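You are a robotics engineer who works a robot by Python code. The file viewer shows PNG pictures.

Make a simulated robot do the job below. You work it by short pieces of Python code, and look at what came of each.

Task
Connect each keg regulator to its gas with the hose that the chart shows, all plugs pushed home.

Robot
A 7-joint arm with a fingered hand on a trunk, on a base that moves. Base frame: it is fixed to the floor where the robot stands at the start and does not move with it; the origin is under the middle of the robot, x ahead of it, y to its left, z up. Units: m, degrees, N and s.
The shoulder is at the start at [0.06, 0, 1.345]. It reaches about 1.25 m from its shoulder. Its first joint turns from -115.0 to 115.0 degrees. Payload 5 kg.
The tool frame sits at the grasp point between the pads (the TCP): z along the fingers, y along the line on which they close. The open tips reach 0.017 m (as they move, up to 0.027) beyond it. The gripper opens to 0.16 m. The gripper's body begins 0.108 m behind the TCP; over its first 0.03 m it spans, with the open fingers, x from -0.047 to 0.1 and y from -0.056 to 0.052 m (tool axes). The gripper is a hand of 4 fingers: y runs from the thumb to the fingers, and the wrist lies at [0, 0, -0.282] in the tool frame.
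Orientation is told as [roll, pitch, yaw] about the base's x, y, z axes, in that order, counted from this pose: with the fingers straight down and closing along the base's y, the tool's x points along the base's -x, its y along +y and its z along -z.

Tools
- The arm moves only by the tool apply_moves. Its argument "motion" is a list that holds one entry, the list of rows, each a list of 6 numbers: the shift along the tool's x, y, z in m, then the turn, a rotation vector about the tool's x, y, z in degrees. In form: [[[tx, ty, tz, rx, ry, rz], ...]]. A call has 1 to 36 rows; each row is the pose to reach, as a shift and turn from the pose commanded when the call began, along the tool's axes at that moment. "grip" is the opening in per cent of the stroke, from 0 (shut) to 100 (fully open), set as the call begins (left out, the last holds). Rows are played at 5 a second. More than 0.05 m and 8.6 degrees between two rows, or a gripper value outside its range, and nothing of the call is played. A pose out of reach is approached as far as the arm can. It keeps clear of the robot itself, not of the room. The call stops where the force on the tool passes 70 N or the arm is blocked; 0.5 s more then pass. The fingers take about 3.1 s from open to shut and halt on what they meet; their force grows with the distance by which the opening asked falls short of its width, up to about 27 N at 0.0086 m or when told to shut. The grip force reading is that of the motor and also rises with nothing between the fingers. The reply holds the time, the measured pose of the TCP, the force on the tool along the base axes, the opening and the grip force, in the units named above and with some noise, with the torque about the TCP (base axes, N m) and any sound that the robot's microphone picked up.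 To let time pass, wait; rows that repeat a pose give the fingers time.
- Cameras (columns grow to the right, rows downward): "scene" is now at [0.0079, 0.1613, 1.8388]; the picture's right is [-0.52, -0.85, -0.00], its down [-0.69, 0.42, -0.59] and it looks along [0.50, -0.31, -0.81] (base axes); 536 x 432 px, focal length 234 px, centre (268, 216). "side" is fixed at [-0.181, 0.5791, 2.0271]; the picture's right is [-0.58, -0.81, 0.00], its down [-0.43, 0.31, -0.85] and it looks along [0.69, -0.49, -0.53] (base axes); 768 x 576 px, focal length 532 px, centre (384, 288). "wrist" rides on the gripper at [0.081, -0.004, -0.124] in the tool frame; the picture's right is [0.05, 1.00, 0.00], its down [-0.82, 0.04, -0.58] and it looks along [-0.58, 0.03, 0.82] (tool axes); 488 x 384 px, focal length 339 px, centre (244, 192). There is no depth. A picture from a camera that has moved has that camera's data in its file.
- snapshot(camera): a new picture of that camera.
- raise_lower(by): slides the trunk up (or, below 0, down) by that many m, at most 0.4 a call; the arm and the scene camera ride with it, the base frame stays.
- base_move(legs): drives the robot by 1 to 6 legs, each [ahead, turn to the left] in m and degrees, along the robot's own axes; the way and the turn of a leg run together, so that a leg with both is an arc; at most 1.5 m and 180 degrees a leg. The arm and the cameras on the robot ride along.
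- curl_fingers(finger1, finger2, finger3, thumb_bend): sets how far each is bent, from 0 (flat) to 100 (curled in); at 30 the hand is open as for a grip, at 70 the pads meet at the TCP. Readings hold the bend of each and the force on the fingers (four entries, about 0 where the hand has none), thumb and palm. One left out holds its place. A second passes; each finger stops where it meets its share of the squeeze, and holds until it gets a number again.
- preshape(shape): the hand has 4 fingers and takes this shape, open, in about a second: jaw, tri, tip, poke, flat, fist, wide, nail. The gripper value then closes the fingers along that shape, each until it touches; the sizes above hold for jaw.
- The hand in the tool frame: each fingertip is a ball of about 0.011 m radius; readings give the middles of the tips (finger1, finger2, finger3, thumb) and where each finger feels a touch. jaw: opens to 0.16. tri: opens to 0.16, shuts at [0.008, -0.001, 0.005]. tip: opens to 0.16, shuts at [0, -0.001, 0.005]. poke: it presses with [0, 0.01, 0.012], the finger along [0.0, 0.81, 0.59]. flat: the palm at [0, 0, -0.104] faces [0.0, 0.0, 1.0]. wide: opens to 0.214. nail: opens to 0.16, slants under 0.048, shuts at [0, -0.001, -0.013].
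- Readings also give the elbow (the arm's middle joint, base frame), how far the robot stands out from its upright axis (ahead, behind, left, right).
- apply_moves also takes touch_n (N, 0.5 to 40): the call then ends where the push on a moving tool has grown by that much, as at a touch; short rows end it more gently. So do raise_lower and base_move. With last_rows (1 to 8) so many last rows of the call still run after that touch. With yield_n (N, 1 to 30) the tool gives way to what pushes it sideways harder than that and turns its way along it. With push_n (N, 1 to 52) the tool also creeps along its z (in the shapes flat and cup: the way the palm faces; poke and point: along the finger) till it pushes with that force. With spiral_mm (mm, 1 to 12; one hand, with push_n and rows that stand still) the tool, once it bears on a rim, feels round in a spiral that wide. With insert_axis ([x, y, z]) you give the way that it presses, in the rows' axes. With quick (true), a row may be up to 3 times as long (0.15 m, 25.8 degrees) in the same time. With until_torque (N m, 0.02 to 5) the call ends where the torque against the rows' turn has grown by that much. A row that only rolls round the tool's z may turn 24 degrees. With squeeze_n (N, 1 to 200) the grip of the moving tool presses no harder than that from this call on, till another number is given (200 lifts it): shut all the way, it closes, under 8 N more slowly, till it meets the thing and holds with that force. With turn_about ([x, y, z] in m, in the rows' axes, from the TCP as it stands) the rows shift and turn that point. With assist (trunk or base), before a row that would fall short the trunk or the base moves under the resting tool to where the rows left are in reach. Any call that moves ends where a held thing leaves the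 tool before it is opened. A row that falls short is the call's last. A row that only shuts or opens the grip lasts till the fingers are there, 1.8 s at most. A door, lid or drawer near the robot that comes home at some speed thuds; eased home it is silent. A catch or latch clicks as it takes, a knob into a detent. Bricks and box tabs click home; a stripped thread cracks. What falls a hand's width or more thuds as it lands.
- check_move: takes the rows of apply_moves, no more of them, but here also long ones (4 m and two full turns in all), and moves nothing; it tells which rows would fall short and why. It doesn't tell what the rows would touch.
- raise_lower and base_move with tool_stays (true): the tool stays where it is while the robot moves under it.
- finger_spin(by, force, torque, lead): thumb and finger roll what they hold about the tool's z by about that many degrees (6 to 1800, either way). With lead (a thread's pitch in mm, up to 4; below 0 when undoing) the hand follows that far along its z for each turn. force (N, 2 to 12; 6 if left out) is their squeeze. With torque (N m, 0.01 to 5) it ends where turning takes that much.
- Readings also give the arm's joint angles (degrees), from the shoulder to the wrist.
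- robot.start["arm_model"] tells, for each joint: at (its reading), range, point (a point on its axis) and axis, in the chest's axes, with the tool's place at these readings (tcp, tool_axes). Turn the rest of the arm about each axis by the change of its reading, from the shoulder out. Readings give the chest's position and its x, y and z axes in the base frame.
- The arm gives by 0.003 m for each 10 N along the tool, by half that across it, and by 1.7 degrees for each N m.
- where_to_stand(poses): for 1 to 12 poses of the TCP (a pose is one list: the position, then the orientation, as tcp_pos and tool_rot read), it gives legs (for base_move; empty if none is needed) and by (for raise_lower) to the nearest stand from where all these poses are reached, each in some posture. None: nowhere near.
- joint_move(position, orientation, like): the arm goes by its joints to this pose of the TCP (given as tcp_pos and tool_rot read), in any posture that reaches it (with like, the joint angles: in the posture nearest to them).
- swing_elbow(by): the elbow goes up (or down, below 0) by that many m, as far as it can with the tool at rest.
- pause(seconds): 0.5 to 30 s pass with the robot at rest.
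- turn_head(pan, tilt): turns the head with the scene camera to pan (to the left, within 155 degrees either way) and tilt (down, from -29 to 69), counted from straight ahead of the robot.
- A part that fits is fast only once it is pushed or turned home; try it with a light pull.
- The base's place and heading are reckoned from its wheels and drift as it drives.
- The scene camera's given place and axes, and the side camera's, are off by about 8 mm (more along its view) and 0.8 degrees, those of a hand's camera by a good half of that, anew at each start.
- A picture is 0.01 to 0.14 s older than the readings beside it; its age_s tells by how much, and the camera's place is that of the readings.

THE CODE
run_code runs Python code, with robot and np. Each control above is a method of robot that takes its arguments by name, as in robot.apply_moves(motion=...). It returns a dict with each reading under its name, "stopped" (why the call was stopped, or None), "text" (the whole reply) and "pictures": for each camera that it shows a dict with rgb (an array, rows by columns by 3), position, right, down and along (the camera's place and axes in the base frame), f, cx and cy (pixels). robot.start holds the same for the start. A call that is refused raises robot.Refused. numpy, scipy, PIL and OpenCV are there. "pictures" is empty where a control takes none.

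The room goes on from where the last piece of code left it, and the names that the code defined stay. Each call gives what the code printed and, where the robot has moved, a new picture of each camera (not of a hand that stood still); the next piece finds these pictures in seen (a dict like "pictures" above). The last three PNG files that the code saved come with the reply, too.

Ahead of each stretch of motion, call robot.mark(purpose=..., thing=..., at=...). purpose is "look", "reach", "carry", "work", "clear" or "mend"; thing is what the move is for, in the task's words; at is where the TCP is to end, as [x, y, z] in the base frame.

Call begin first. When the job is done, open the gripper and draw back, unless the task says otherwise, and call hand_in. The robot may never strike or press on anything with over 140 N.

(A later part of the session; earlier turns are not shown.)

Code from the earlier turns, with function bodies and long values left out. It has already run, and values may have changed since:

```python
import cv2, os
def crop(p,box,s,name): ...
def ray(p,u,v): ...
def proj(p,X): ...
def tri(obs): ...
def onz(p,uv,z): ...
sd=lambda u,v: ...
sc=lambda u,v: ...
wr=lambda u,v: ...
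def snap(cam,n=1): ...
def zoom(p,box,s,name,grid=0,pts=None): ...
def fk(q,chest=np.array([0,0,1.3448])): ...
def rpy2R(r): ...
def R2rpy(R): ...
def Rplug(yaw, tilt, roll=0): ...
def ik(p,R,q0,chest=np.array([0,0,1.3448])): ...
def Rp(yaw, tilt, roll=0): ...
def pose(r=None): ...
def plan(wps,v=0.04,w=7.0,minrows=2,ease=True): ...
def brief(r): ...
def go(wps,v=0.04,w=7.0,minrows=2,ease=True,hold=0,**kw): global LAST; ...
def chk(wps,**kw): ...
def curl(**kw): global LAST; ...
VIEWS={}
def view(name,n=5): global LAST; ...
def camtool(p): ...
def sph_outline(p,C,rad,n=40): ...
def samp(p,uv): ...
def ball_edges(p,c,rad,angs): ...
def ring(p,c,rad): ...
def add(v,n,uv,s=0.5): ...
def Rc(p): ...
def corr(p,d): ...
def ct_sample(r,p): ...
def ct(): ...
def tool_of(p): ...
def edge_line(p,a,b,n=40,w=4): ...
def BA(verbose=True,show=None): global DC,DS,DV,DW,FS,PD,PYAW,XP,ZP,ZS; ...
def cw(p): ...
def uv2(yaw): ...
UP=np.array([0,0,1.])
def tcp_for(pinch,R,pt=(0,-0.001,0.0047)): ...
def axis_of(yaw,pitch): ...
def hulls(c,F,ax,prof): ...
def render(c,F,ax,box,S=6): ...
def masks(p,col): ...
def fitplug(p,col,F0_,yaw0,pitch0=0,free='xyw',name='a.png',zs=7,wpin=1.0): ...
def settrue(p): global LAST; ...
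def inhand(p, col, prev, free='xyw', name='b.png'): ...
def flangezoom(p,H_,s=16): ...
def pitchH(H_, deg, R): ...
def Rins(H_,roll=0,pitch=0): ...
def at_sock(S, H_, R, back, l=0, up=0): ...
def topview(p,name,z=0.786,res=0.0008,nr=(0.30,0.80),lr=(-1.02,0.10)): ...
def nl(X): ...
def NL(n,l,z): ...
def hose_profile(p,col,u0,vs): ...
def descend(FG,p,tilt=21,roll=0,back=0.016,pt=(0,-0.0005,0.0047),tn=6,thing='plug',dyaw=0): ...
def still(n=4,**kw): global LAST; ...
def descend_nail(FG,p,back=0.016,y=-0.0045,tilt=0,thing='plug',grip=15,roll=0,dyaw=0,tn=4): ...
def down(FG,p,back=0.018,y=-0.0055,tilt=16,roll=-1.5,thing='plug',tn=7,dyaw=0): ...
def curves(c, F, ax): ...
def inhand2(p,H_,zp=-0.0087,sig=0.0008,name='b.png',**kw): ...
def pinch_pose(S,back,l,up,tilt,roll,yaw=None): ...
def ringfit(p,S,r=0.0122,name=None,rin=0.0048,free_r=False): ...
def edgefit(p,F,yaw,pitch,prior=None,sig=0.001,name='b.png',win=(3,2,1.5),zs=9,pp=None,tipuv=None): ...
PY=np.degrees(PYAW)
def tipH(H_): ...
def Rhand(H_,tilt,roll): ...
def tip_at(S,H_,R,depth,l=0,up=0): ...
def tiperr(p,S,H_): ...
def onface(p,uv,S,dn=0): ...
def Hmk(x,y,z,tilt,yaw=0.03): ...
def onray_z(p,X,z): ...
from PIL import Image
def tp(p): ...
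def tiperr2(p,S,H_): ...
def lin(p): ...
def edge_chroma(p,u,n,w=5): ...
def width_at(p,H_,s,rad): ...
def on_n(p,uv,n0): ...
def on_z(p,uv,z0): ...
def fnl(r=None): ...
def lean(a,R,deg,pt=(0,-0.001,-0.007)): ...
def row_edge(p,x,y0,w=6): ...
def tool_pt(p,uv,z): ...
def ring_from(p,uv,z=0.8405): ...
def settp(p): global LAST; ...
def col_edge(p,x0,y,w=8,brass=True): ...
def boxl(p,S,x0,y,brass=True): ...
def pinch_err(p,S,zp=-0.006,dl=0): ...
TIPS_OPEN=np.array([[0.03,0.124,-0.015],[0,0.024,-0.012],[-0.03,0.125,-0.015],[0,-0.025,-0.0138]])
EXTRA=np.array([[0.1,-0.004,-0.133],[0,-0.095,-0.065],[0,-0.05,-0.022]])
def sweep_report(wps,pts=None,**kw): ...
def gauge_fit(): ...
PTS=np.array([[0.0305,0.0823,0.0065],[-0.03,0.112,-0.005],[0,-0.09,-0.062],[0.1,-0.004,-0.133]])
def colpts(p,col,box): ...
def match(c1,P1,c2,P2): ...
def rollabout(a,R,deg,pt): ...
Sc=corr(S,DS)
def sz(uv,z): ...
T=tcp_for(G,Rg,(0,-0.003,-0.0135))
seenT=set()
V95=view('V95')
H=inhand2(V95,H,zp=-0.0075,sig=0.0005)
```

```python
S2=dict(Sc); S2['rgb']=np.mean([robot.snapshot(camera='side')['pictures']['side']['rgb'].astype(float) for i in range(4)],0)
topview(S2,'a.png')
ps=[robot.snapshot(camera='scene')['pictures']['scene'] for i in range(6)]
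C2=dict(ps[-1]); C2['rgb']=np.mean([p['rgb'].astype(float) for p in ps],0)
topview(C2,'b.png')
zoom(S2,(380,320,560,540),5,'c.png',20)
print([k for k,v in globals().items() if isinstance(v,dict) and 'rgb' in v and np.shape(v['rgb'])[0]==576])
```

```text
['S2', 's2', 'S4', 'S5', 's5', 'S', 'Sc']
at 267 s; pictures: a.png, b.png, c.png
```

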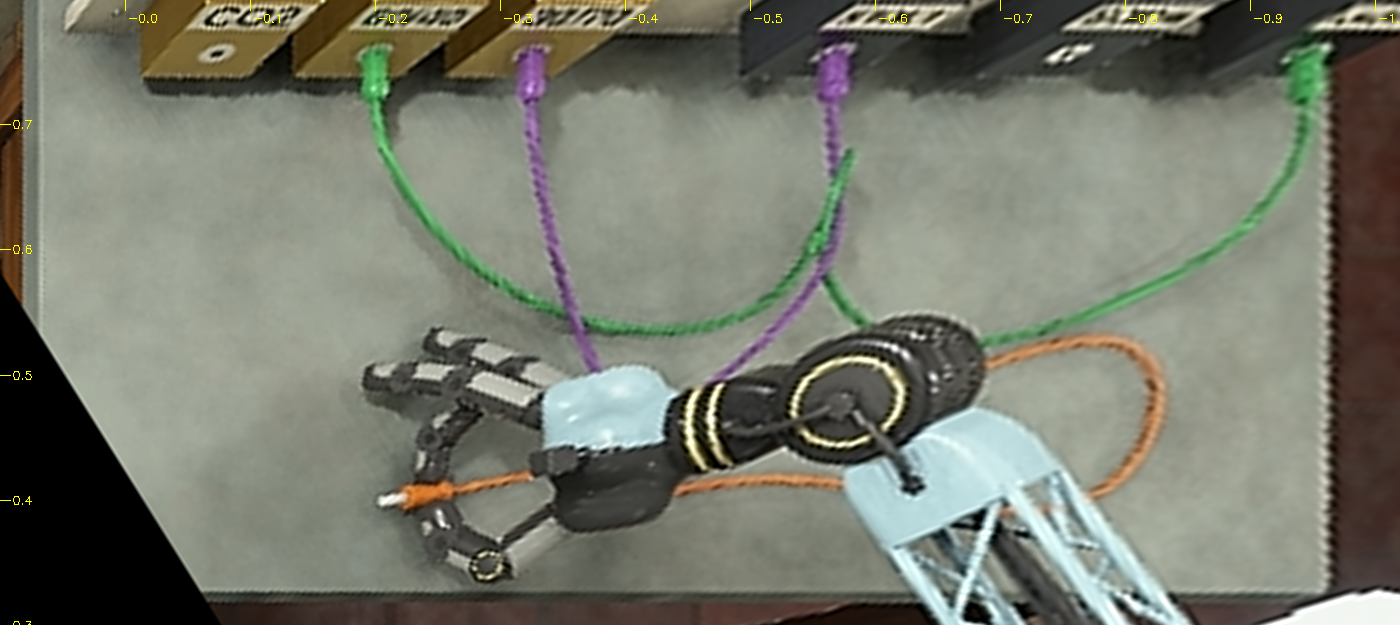

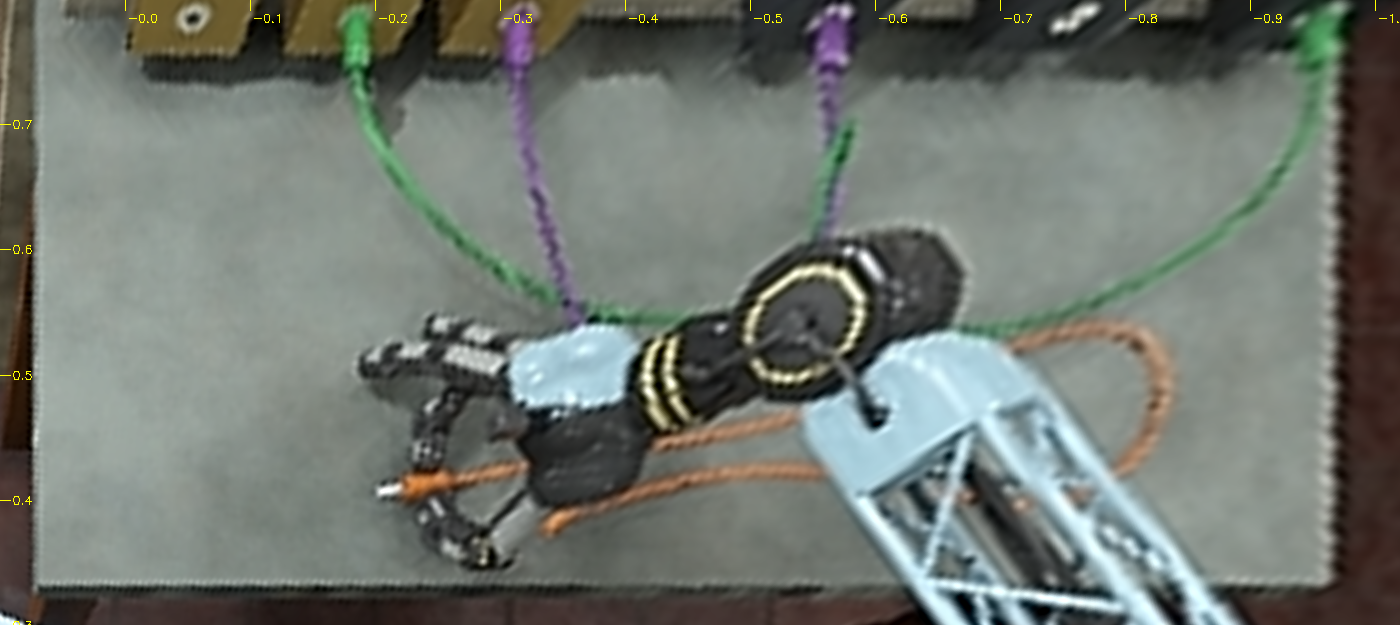

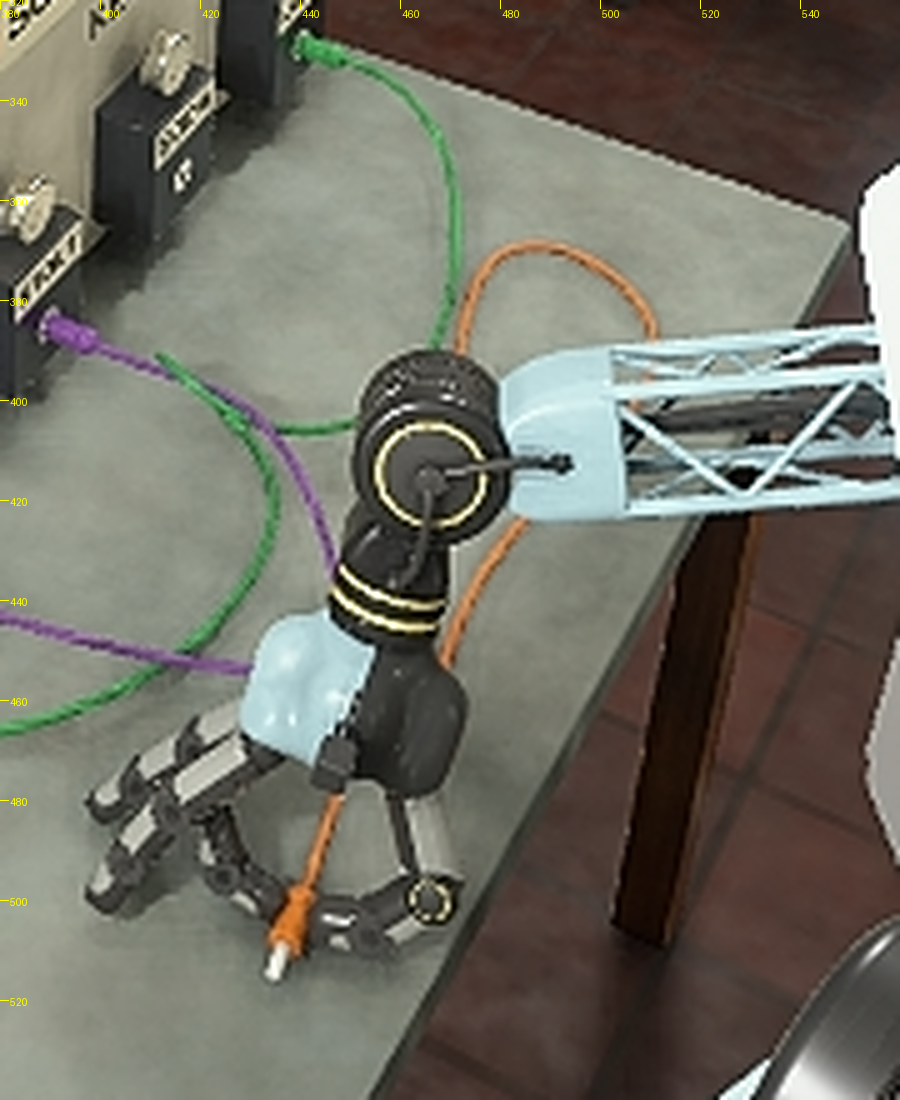

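```python
from scipy.interpolate import splprep, splev
import time as _t
ZT=0.7805
hp=np.array([(0.3985,-0.219),(0.404,-0.252),(0.418,-0.33),(0.437,-0.44),(0.452,-0.53),(0.478,-0.62),(0.51,-0.70),(0.526,-0.765),(0.518,-0.805),(0.48,-0.825),(0.43,-0.81),(0.402,-0.77),(0.392,-0.71),(0.403,-0.62),(0.415,-0.53),(0.410,-0.45),(0.394,-0.395),(0.379,-0.348),(0.370,-0.3136)])
def resample(P,h=0.03,n=None):
    tck,u=splprep(P.T,s=0,k=3); Q=np.array(splev(np.linspace(0,1,2000),tck)).T
    s=np.r_[0,np.cumsum(np.linalg.norm(np.diff(Q,axis=0),axis=1))]; n=n or int(round(s[-1]/h)); ss=np.linspace(0,s[-1],n+1)
    return np.array([np.interp(ss,s,Q[:,k]) for k in range(P.shape[1])]).T, s[-1]/n
X0,hh=resample(hp); X0=np.c_[X0,np.full(len(X0),ZT+0.003)]; print(len(X0),hh,hh*(len(X0)-1))
def sdf_tab(X):
    lo=np.array([0.328,-0.96,ZT-0.03]); hi=np.array([0.95,0.07,ZT]); c=(lo+hi)/2; e=(hi-lo)/2
    q=np.abs(X-c)-e; out=np.maximum(q,0); d=np.linalg.norm(out,axis=1); ins=d==0
    g=out*np.sign(X-c)/np.maximum(d,1e-12)[:,None]
    k=np.argmax(q,axis=1); gi=np.zeros_like(X); gi[np.arange(len(X)),k]=np.sign(X-c)[np.arange(len(X)),k]
    return np.where(ins,q.max(1),d),np.where(ins[:,None],gi,g)
def rod_step(X,fix,Lg,mu,h,mB=0.08,iters=25):
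    n=len(X); Xp=X.copy(); X=X.copy()
    D2=np.zeros((n-2,n)); 
    for i in range(n-2): D2[i,i:i+3]=[1,-2,1]
    Kb=np.kron(D2.T@D2*Lg**3/h**3,np.eye(3))
    m=np.full(n,h); m[[0,1,-1,-2]]+=mB/2; rad=np.full(n,0.003); rad[[0,1,-1,-2]]=0.008
    ks=3000.;kc=100.;kv=0.03
    for i,p in fix.items(): X[i]=p
    free=np.array([3*i+k for i in range(n) if i not in fix for k in range(3)])
    Nf=None
    for it in range(iters):
        x=X.ravel(); g=Kb@x+kv*(x-Xp.ravel()); Hh=Kb+kv*np.eye(3*n); g[2::3]+=m
        E=np.diff(X,axis=0); L=np.linalg.norm(E,axis=1); Tn=E/L[:,None]; f=ks*(L-h)
        g=g.reshape(n,3); g[1:]+=f[:,None]*Tn; g[:-1]-=f[:,None]*Tn
        TT=Tn[:,:,None]*Tn[:,None,:]; B=ks*TT+(np.maximum(f,0)/L)[:,None,None]*(np.eye(3)-TT)
        H4=Hh.reshape(n,3,n,3); ii=np.arange(n-1)
        H4[ii,:,ii,:]+=B; H4[ii+1,:,ii+1,:]+=B; H4[ii,:,ii+1,:]-=B; H4[ii+1,:,ii,:]-=B
        d,nn=sdf_tab(X); pen=np.maximum(rad-d,0); N=kc*pen
        Nf=N if Nf is None else 0.7*Nf+0.3*np.minimum(N,0.6)
        if it==0: Nf=kc*np.maximum(rad-sdf_tab(Xp)[0],0)
        NN=nn[:,:,None]*nn[:,None,:]; g-=N[:,None]*nn; jj=np.arange(n)
        H4[jj,:,jj,:]+=kc*(pen>0)[:,None,None]*NN
        Pt=np.eye(3)-NN; u=np.einsum('nij,nj->ni',Pt,X-Xp); kf=mu*Nf/np.sqrt((u**2).sum(1)+(1e-4)**2)
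        g+=kf[:,None]*u; H4[jj,:,jj,:]+=kf[:,None,None]*Pt
        dx=np.zeros(3*n); dx[free]=-np.linalg.solve(Hh[np.ix_(free,free)],g.ravel()[free])
        mx=np.abs(dx).max(); X+=dx.reshape(n,3)*min(1,0.006/max(mx,1e-9))
        if mx<2e-5 and it>3: break
    return X
def simpath(X,keys,Lg,mu,h,end=0,other=None,step=0.008):
    # keys: (n,l,z,yaw rel. to panel normal,pitch) of the plug front
    out=[X]; keys=np.array(keys,float)
    for k0,k1 in zip(keys[:-1],keys[1:]):
        m=max(1,int(np.ceil(max(np.linalg.norm(k1[:3]-k0[:3])/step,np.abs(k1[3:]-k0[3:]).max()/4))))
        for s in np.arange(1,m+1)/m:
            k=k0+(k1-k0)*s; ax=np.array([np.cos(np.radians(k[3]))*np.cos(np.radians(k[4])),np.sin(np.radians(k[3]))*np.cos(np.radians(k[4])),np.sin(np.radians(k[4]))])
            n=len(X); fix={0:k[:3],1:k[:3]-ax*h} if end==0 else {n-1:k[:3],n-2:k[:3]-ax*h}
            if other: fix.update(other)
            X=rod_step(X,fix,Lg,mu,h)
        out.append(X)
    return out
def drawsim(outs,name,titles=None,cols=2):
    ims=[]
    for j,out in enumerate(outs):
        im=np.full((330,640,3),255,np.uint8); px=lambda P:np.c_[(0.1-P[:,1])*500,(0.78-P[:,0])*500].astype(np.int32)
        cv2.polylines(im,[px(np.array([[0.78,0.07],[0.328,0.07],[0.328,-0.96],[0.78,-0.96]]))],False,(0,0,0),1)
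        cv2.polylines(im,[px(np.array([[0.72,-0.281],[0.55,-0.31],[0.48,-0.37],[0.48,-0.43],[0.57,-0.51],[0.72,-0.511]]))],False,(160,0,200),1)
        cv2.polylines(im,[px(np.array([[0.72,-0.162],[0.6,-0.23],[0.54,-0.35],[0.54,-0.48],[0.64,-0.53],[0.55,-0.56],[0.52,-0.68],[0.58,-0.84],[0.72,-0.87]]))],False,(0,170,0),1)
        for i,X in enumerate(out):
            t=i/(len(out)-1); cv2.polylines(im,[px(X)],False,(255,int(220-120*t),int(200-200*t)) if i<len(out)-1 else (200,0,0),1+(i==len(out)-1))
        X=out[-1]
        for p,z in zip(px(X),X[:,2]):
            if z<ZT-0.002: cv2.circle(im,tuple(int(v) for v in p),3,(0,0,255),-1)
        cv2.putText(im,(titles[j] if titles else '')+' zmin %.2f B %.3f %.3f'%(min(x[:,2].min() for x in out),X[-1,0],X[-1,1]),(5,320),0,0.45,(0,0,0)); ims.append(im)
    while len(ims)%cols: ims.append(ims[0]*0)
    Image.fromarray(np.vstack([np.hstack(ims[i:i+cols]) for i in range(0,len(ims),cols)])).save(name)
K0=(0.3985,-0.219,0.7895,99,0)
P1=[K0,(0.3985,-0.219,0.87,99,0),(0.43,-0.35,0.92,85,0),(0.50,-0.52,0.92,50,0),(0.60,-0.66,0.89,15,0),(0.68,-0.69,0.8405,0,0),(0.724,-0.69,0.8405,0,0)]
t0=_t.time()
outs=[simpath(X0,P1,Lg,mu,hh) for Lg,mu in [(0.07,1),(0.09,1),(0.11,1),(0.09,0.6)]]
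print(_t.time()-t0); drawsim(outs,'a.png',['.07 1','.09 1','.11 1','.09 .6'])
```

```text
42 0.029678971439071753 1.216837829001942
11.242035388946533
at 267 s; pictures: a.png
```

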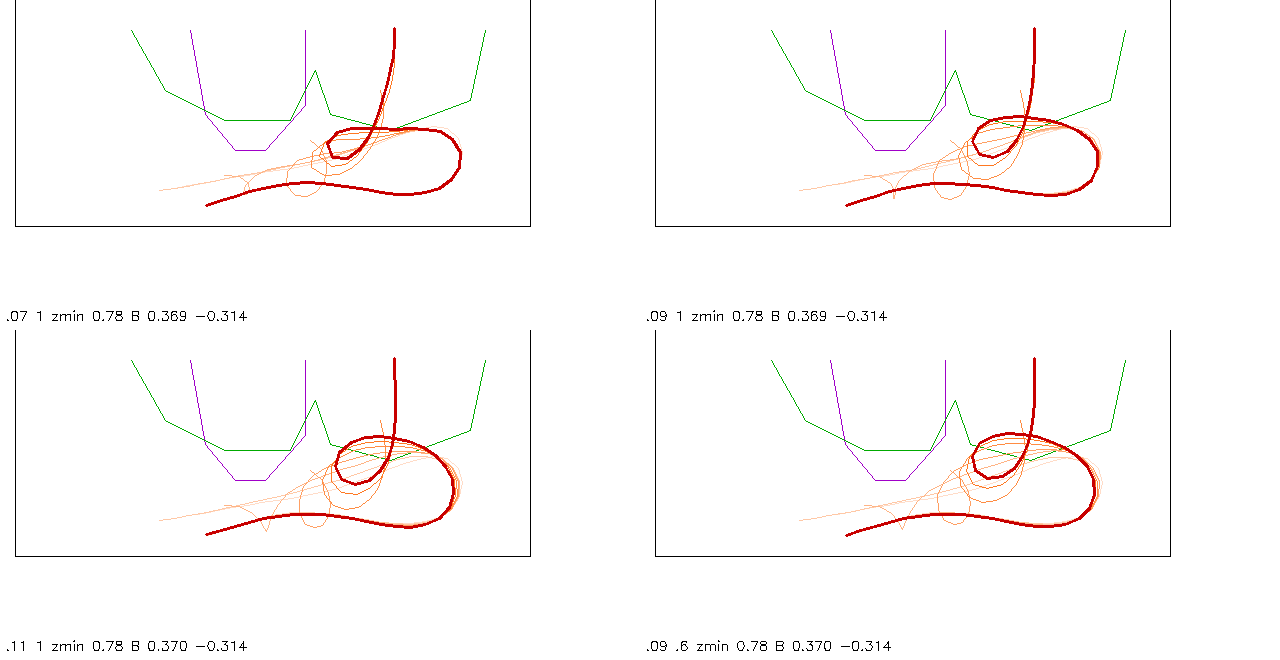

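```python
PA=[K0,(0.3985,-0.219,0.85,99,0),(0.48,-0.23,0.93,60,0),(0.60,-0.30,0.97,10,0),(0.64,-0.45,0.97,-15,0),(0.65,-0.60,0.94,-20,0),(0.68,-0.69,0.8405,0,0),(0.724,-0.69,0.8405,0,0)]
PB=[K0,(0.3985,-0.219,0.81,99,0),(0.43,-0.35,0.81,99,0),(0.46,-0.52,0.81,90,0),(0.53,-0.62,0.82,60,0),(0.62,-0.68,0.84,25,0),(0.68,-0.69,0.8405,0,0),(0.724,-0.69,0.8405,0,0)]
PC=[K0,(0.3985,-0.219,0.85,99,0),(0.47,-0.28,0.90,80,0),(0.58,-0.38,0.92,55,0),(0.64,-0.50,0.92,35,0),(0.66,-0.62,0.89,15,0),(0.68,-0.69,0.8405,0,0),(0.724,-0.69,0.8405,0,0)]
outs=[];tt=[]
for nm,P in [('A',PA),('B',PB),('C',PC)]:
    for Lg,mu in [(0.08,1),(0.11,1)]:
        outs.append(simpath(X0,P,Lg,mu,hh)); tt.append('%s %.2f'%(nm,Lg))
drawsim(outs,'a.png',tt)
```

```text
at 267 s; pictures: a.png
```

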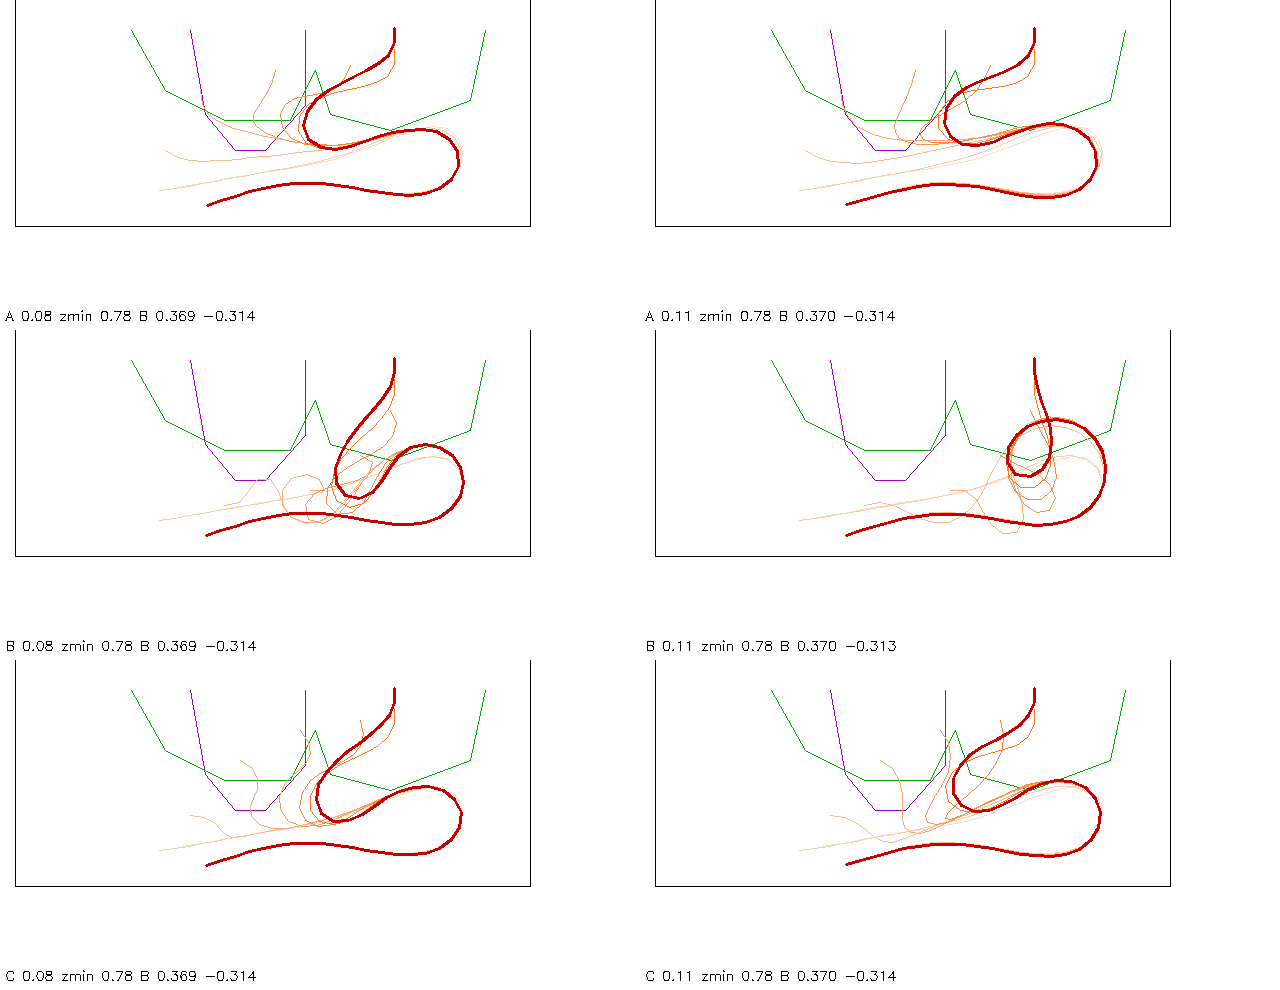

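```python
th=np.radians(np.arange(0,360,20)); GL=np.c_[0.595+0.045*np.cos(th),np.full(len(th),-0.53),0.827+0.043*np.sin(th)]
PU=resample(np.array([[0.69,-0.281,0.84],[0.56,-0.31,0.81],[0.49,-0.36,0.805],[0.48,-0.42,0.81],[0.56,-0.50,0.825],[0.69,-0.511,0.84]]),0.01)[0]
def dens(keys,m=3):
    keys=np.array(keys,float); return [k0+(k1-k0)*s for k0,k1 in zip(keys[:-1],keys[1:]) for s in np.arange(m)/m]+[keys[-1]]
def clr(out,O):
    r=[]
    for X in out:
        Q=np.vstack([X[:-1]+(X[1:]-X[:-1])*s for s in (0,.33,.66)]); r.append(np.linalg.norm(Q[:,None]-O[None],axis=2).min())
    return min(r),r[-1]
END=[(0.68,-0.69,0.8405,0,0),(0.724,-0.69,0.8405,0,0)]
PD=[K0,(0.3985,-0.219,0.83,99,0),(0.45,-0.30,0.89,97,0),(0.52,-0.42,0.93,88,0),(0.57,-0.55,0.94,70,0),(0.62,-0.66,0.91,40,0)]+END
PE=[K0,(0.3985,-0.219,0.83,99,0),(0.46,-0.30,0.90,90,0),(0.55,-0.42,0.96,70,0),(0.60,-0.56,0.97,50,0),(0.64,-0.68,0.92,25,0)]+END
PF=[K0,(0.3985,-0.219,0.83,99,0),(0.44,-0.32,0.87,99,0),(0.50,-0.45,0.90,95,0),(0.55,-0.58,0.91,80,0),(0.62,-0.68,0.89,45,0)]+END
outs=[];tt=[]
for nm,P in [('D',PD),('E',PE),('F',PF)]:
    for Lg,mu in [(0.08,1),(0.11,1)]:
        o=simpath(X0,dens(P,2),Lg,mu,hh); outs.append(o); tt.append('%s %.2f g %.3f %.3f p %.3f'%((nm,Lg)+clr(o,GL)+clr(o,PU)[:1]))
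drawsim(outs,'a.png',tt)
```

```text
at 267 s; pictures: a.png
```

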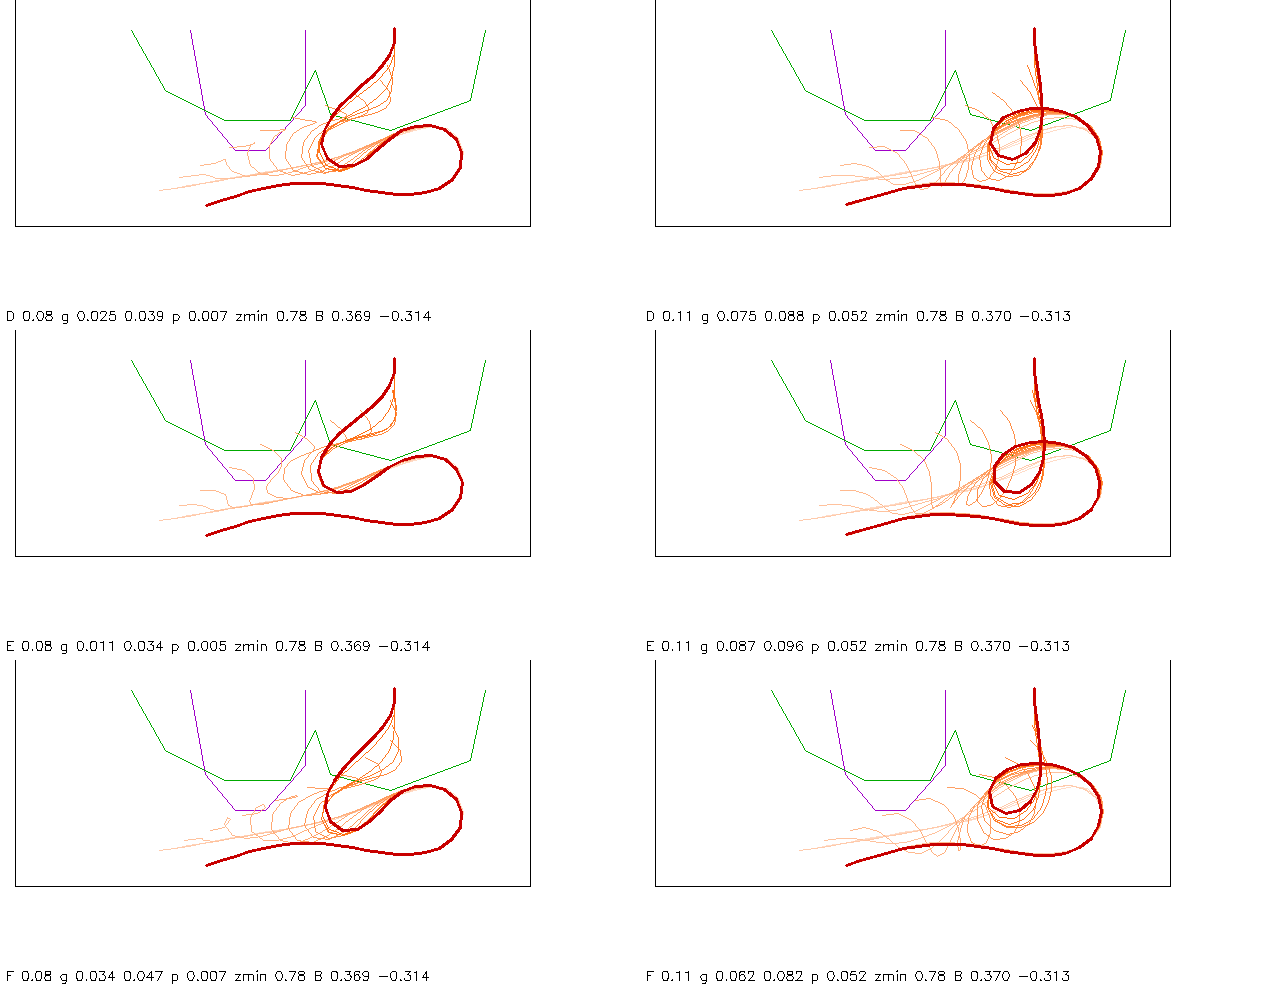

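```python
H=Hmk(0.0168,-0.001,-0.0006,25,0)
def hand_for(k,roll=0,tilt=25):
    R=Rp(PY+k[3],tilt,roll); return (NL(*k[:3])-R@H[0],R)
# sign of roll in Rp against Rhand
print(np.round(Rhand(H,25,-15)-Rp(PY,25,-15),3))
SS=NL(0.724,-0.690,0.8405)
Rs=Rhand(H,25,-15)
a,R=settp(V95)
KP=[((0.405,-0.222,0.83,97),-5),((0.47,-0.28,0.90,80),-6),((0.565,-0.39,0.94,58),-8),((0.615,-0.52,0.945,36),-10),((0.645,-0.635,0.905,15),-13)]
wpsA=[hand_for(k,r) for k,r in KP]+[tip_at(SS,H,Rs,-0.04,up=0.008),tip_at(SS,H,Rs,-0.019)]
PTA=np.array([[0.0296,0.0953,0.0044],[-0.03,0.1177,-0.0095],[0,-0.09,-0.062],[0.1,-0.004,-0.133]])
for p_,R_ in wpsA: print(' '.join(str(np.round(nl(p_+R_@q)*1000).astype(int)) for q in np.vstack([[H[0]],PTA])))
print(chk(wpsA))
keys=[K0]+[k+(0,) for k,r in KP]+END
outs=[];tt=[]
for Lg,mu in [(0.08,1),(0.095,1),(0.11,1),(0.095,0.6)]:
    o=simpath(X0,dens(keys,2),Lg,mu,hh); outs.append(o); tt.append('%.3f g %.3f %.3f p %.3f'%((Lg,)+clr(o,GL)+clr(o,PU)[:1]))
drawsim(outs,'a.png',tt)
```

```text
[[ 0.  0. -0.]
 [-0.  0. -0.]
 [-0.  0.  0.]]
[ 405 -222  830] [ 498 -197  839] [ 529 -253  829] [ 318 -274  871] [ 386 -205  984]
[ 470 -280  900] [ 567 -283  911] [ 579 -346  901] [ 371 -304  939] [ 454 -258 1054]
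[ 565 -390  940] [ 653 -429  954] [ 642 -492  945] [ 463 -375  976] [ 554 -360 1093]
[ 615 -520  945] [ 682 -589  963] [ 648 -643  954] [ 525 -466  977] [ 613 -484 1097]
[ 645 -635  905] [ 682 -722  928] [ 631 -761  920] [ 580 -551  932] [ 654 -593 1056]
[ 664 -690  848] [ 677 -783  874] [ 618 -808  868] [ 623 -591  872] [ 683 -647  998]
[ 685 -690  840] [ 698 -783  866] [ 639 -808  860] [ 644 -591  864] [ 704 -647  990]
every row is in reach
fingertips at the last pose, as now bent (base frame): [[0.949, -0.449, 0.858], [0.887, -0.391, 0.841], [0.904, -0.497, 0.853], [0.874, -0.362, 0.834]]
None
at 267 s; pictures: scene, wrist, side, a.png
```

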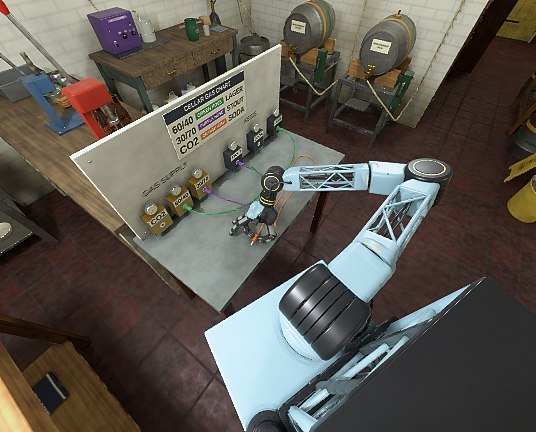

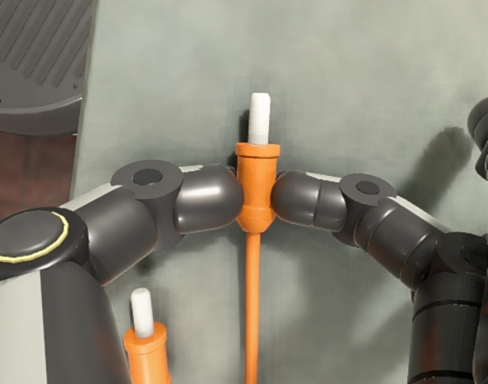

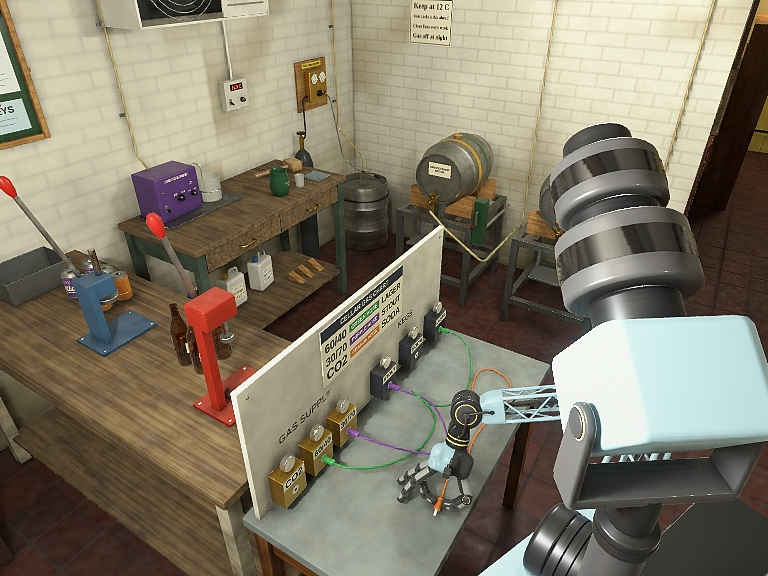

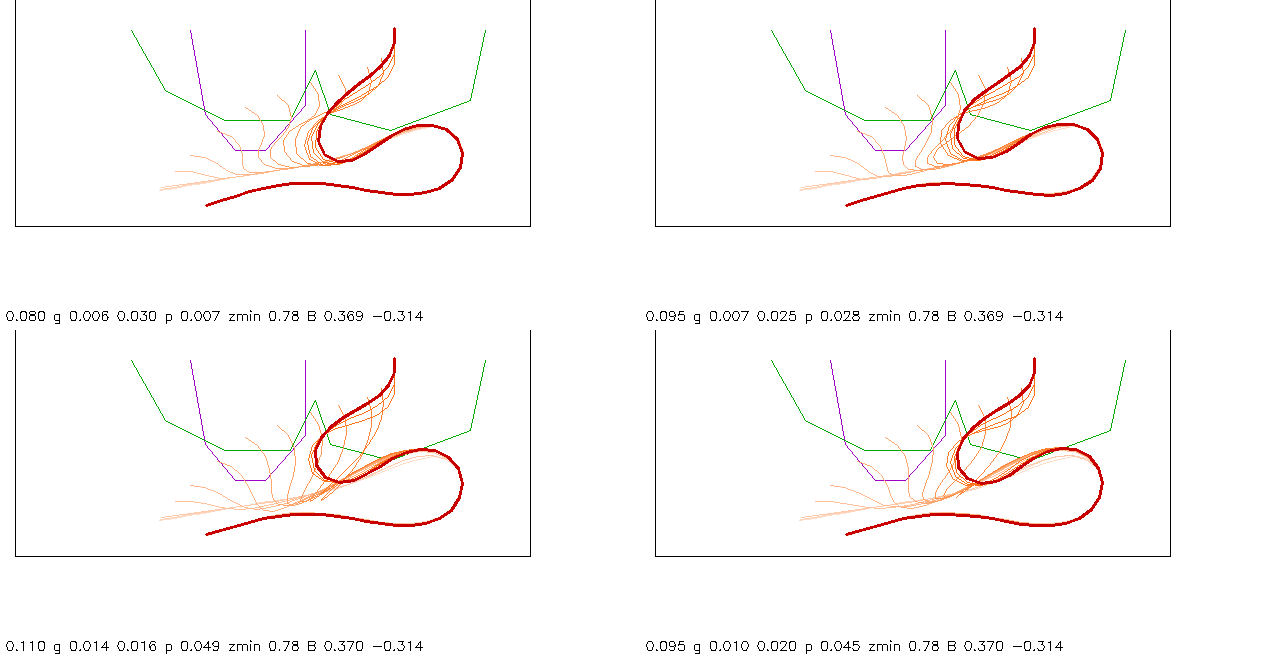

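```python
robot.mark(purpose='carry',thing='orange hose plug',at=[float(x) for x in wpsA[-1][0]])
a,R=settp(V95)
r=go([(a+UP*0.010,R)],v=0.003,ease=False)
ff=r['finger_forces'] if 'finger_forces' in r else None
print(ff, r['finger_force'])
if r['finger_force']>15:
    go(wpsA[:3],v=0.014,w=4.2)
V96=view('V96')
H=inhand2(V96,H,zp=-0.0078,sig=0.0005)
```

```text
stopped None | time 268.3 | tcp_pos [0.4613, -0.0576, 0.7909] | tool_rot [4.5, 25.5, -56.4] | wrist_force [-0.9, 0.6, 0.1] | wrist_torque [-0.01, 0.03, -0.02] | gripper_width 0.1035 | finger_force 20.6 | bend [27.0, 73.0, 12.0, 58.0] | finger forces [0.1, 20.8, 0.0, 0.0, 20.6, 0.0] | fingertips [[0.0296, 0.0953, 0.0044], [0.0, 0.0145, -0.0118], [-0.0303, 0.1131, -0.005], [0.0001, -0.0174, -0.0133]] | joint angles [80.4, 89.0, 75.6, 128.9, 106.6, -68.1, -170.7] | 
  >> touch: [-, [0.0031, 0.0078, -0.0064], -, [0.002, -0.0091, -0.0089]]
None 20.6
stopped None | time 273.4 | tcp_pos [0.6724, -0.1577, 0.9332] | tool_rot [9.3, 24.7, -95.2] | wrist_force [-0.9, 0.6, 0.0] | wrist_torque [-0.03, -0.01, -0.02] | gripper_width 0.1034 | finger_force 20.6 | bend [27.0, 73.0, 14.0, 58.0] | finger forces [0.1, 20.5, 0.0, 0.1, 20.2, 0.0] | fingertips [[0.0296, 0.0953, 0.0044], [0.0, 0.0145, -0.0118], [-0.0293, 0.1114, -0.0043], [0.0001, -0.0174, -0.0133]] | joint angles [78.0, 80.2, 86.9, 110.4, 113.5, -61.9, -145.8] | 
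  >> touch: [-, [0.0029, 0.0082, -0.0071], -, [0.0022, -0.0095, -0.0077]]
edgefit [ 0.6737 -0.142   0.9407] [81.7  1.7] sd [0.1  0.06 0.41 0.29 0.36] rms 0.83 n 44
  in hand [ 0.0172 -0.0006 -0.0004] [ 0.919  -0.0102  0.3942] tilt 23.2 at pinch [ 0.     -0.0004 -0.0078] tip [ 0.0359 -0.0008  0.0076]
at 273 s; pictures: scene, wrist, side, b.png
```

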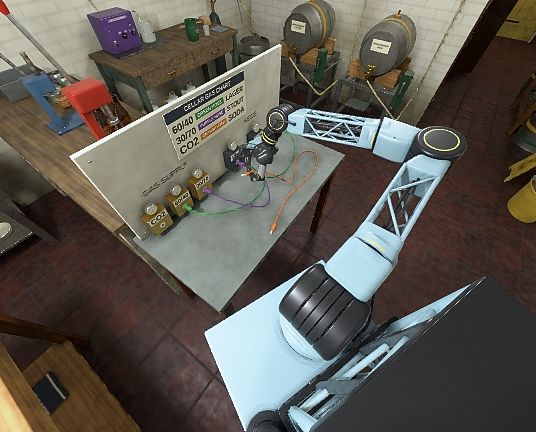

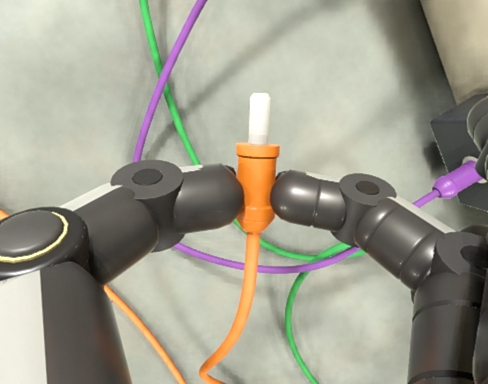

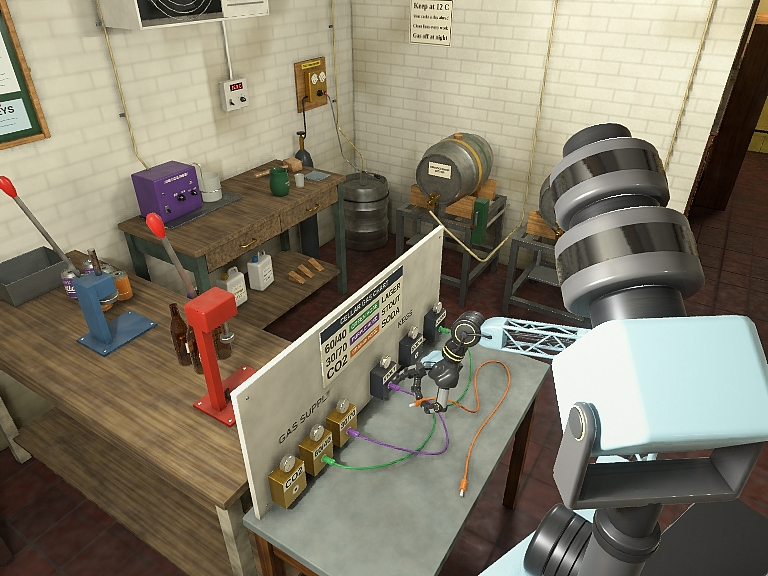

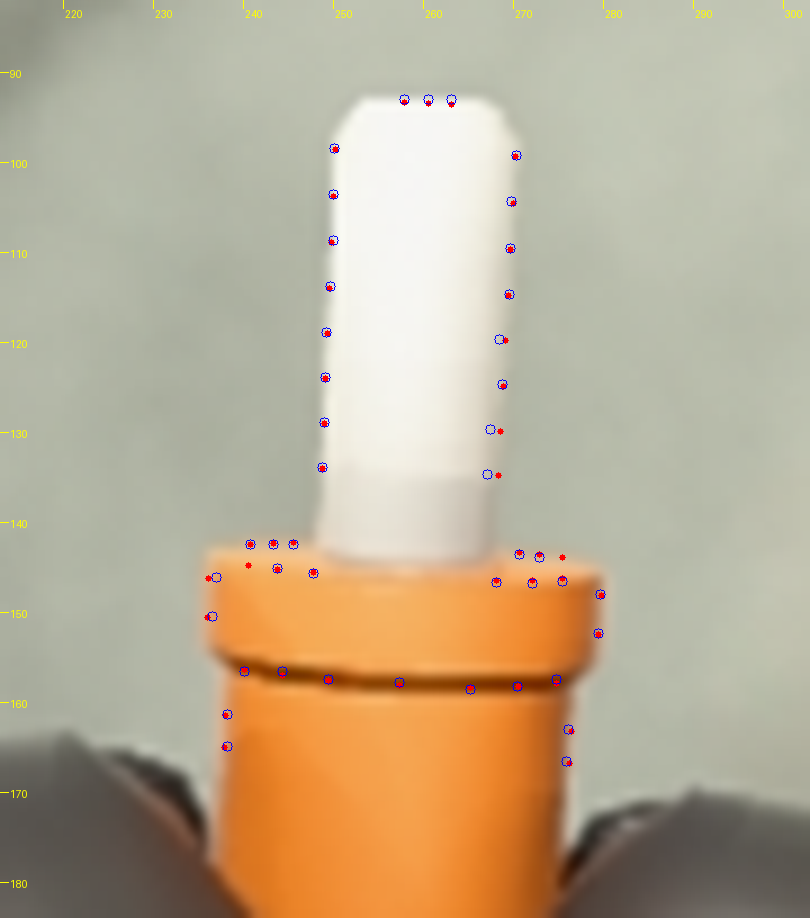

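```python
H=Hmk(0.0172,-0.0006,-0.0005,24.2,-0.008); print(tipH(H))
Rs=Rhand(H,24.7,-15)
wpsA2=[hand_for(k,r) for k,r in KP[3:]]+[tip_at(SS,H,Rs,-0.04,up=0.008),tip_at(SS,H,Rs,-0.019)]
settp(V96); print(len(plan(wpsA2,0.014,4.2)))
go(wpsA2,v=0.014,w=4.2)
V97=view('V97')
H2=inhand2(V97,H,zp=-0.0078,sig=0.0005)
zoom(V97,(180,20,340,180),6,'a.png',10,pts=None)
```

```text
[ 0.0357 -0.0008  0.0078]
28
stopped None | time 279.4 | tcp_pos [0.8824, -0.3816, 0.8318] | tool_rot [16.6, 23.7, -151.1] | wrist_force [0.3, 0.2, -0.7] | wrist_torque [-0.01, -0.01, 0.0] | gripper_width 0.1035 | finger_force 20.7 | bend [27.0, 73.0, 14.0, 58.0] | finger forces [0.0, 20.4, 0.1, 0.1, 20.6, 0.0] | fingertips [[0.0296, 0.0953, 0.0044], [0.0, 0.0145, -0.0118], [-0.0293, 0.1114, -0.0043], [0.0001, -0.0174, -0.0133]] | joint angles [63.8, 79.3, 68.2, 82.0, 90.1, -44.2, -93.9] | 
  >> touch: [-, [0.0029, 0.0072, -0.0057], -, [0.0032, -0.0093, -0.0076]]
edgefit [ 0.8961 -0.3725  0.8382] [24.1  8.4] sd [0.06 0.21 0.58 0.29 0.38] rms 1.05 n 41
  in hand [ 0.0168 -0.0004 -0.0004] [0.9609 0.0045 0.2769] tilt 16.1 at pinch [ 0.     -0.0005 -0.0053] tip [ 0.0363 -0.0003  0.0052]
at 280 s; pictures: scene, wrist, side, b.png, a.png
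```

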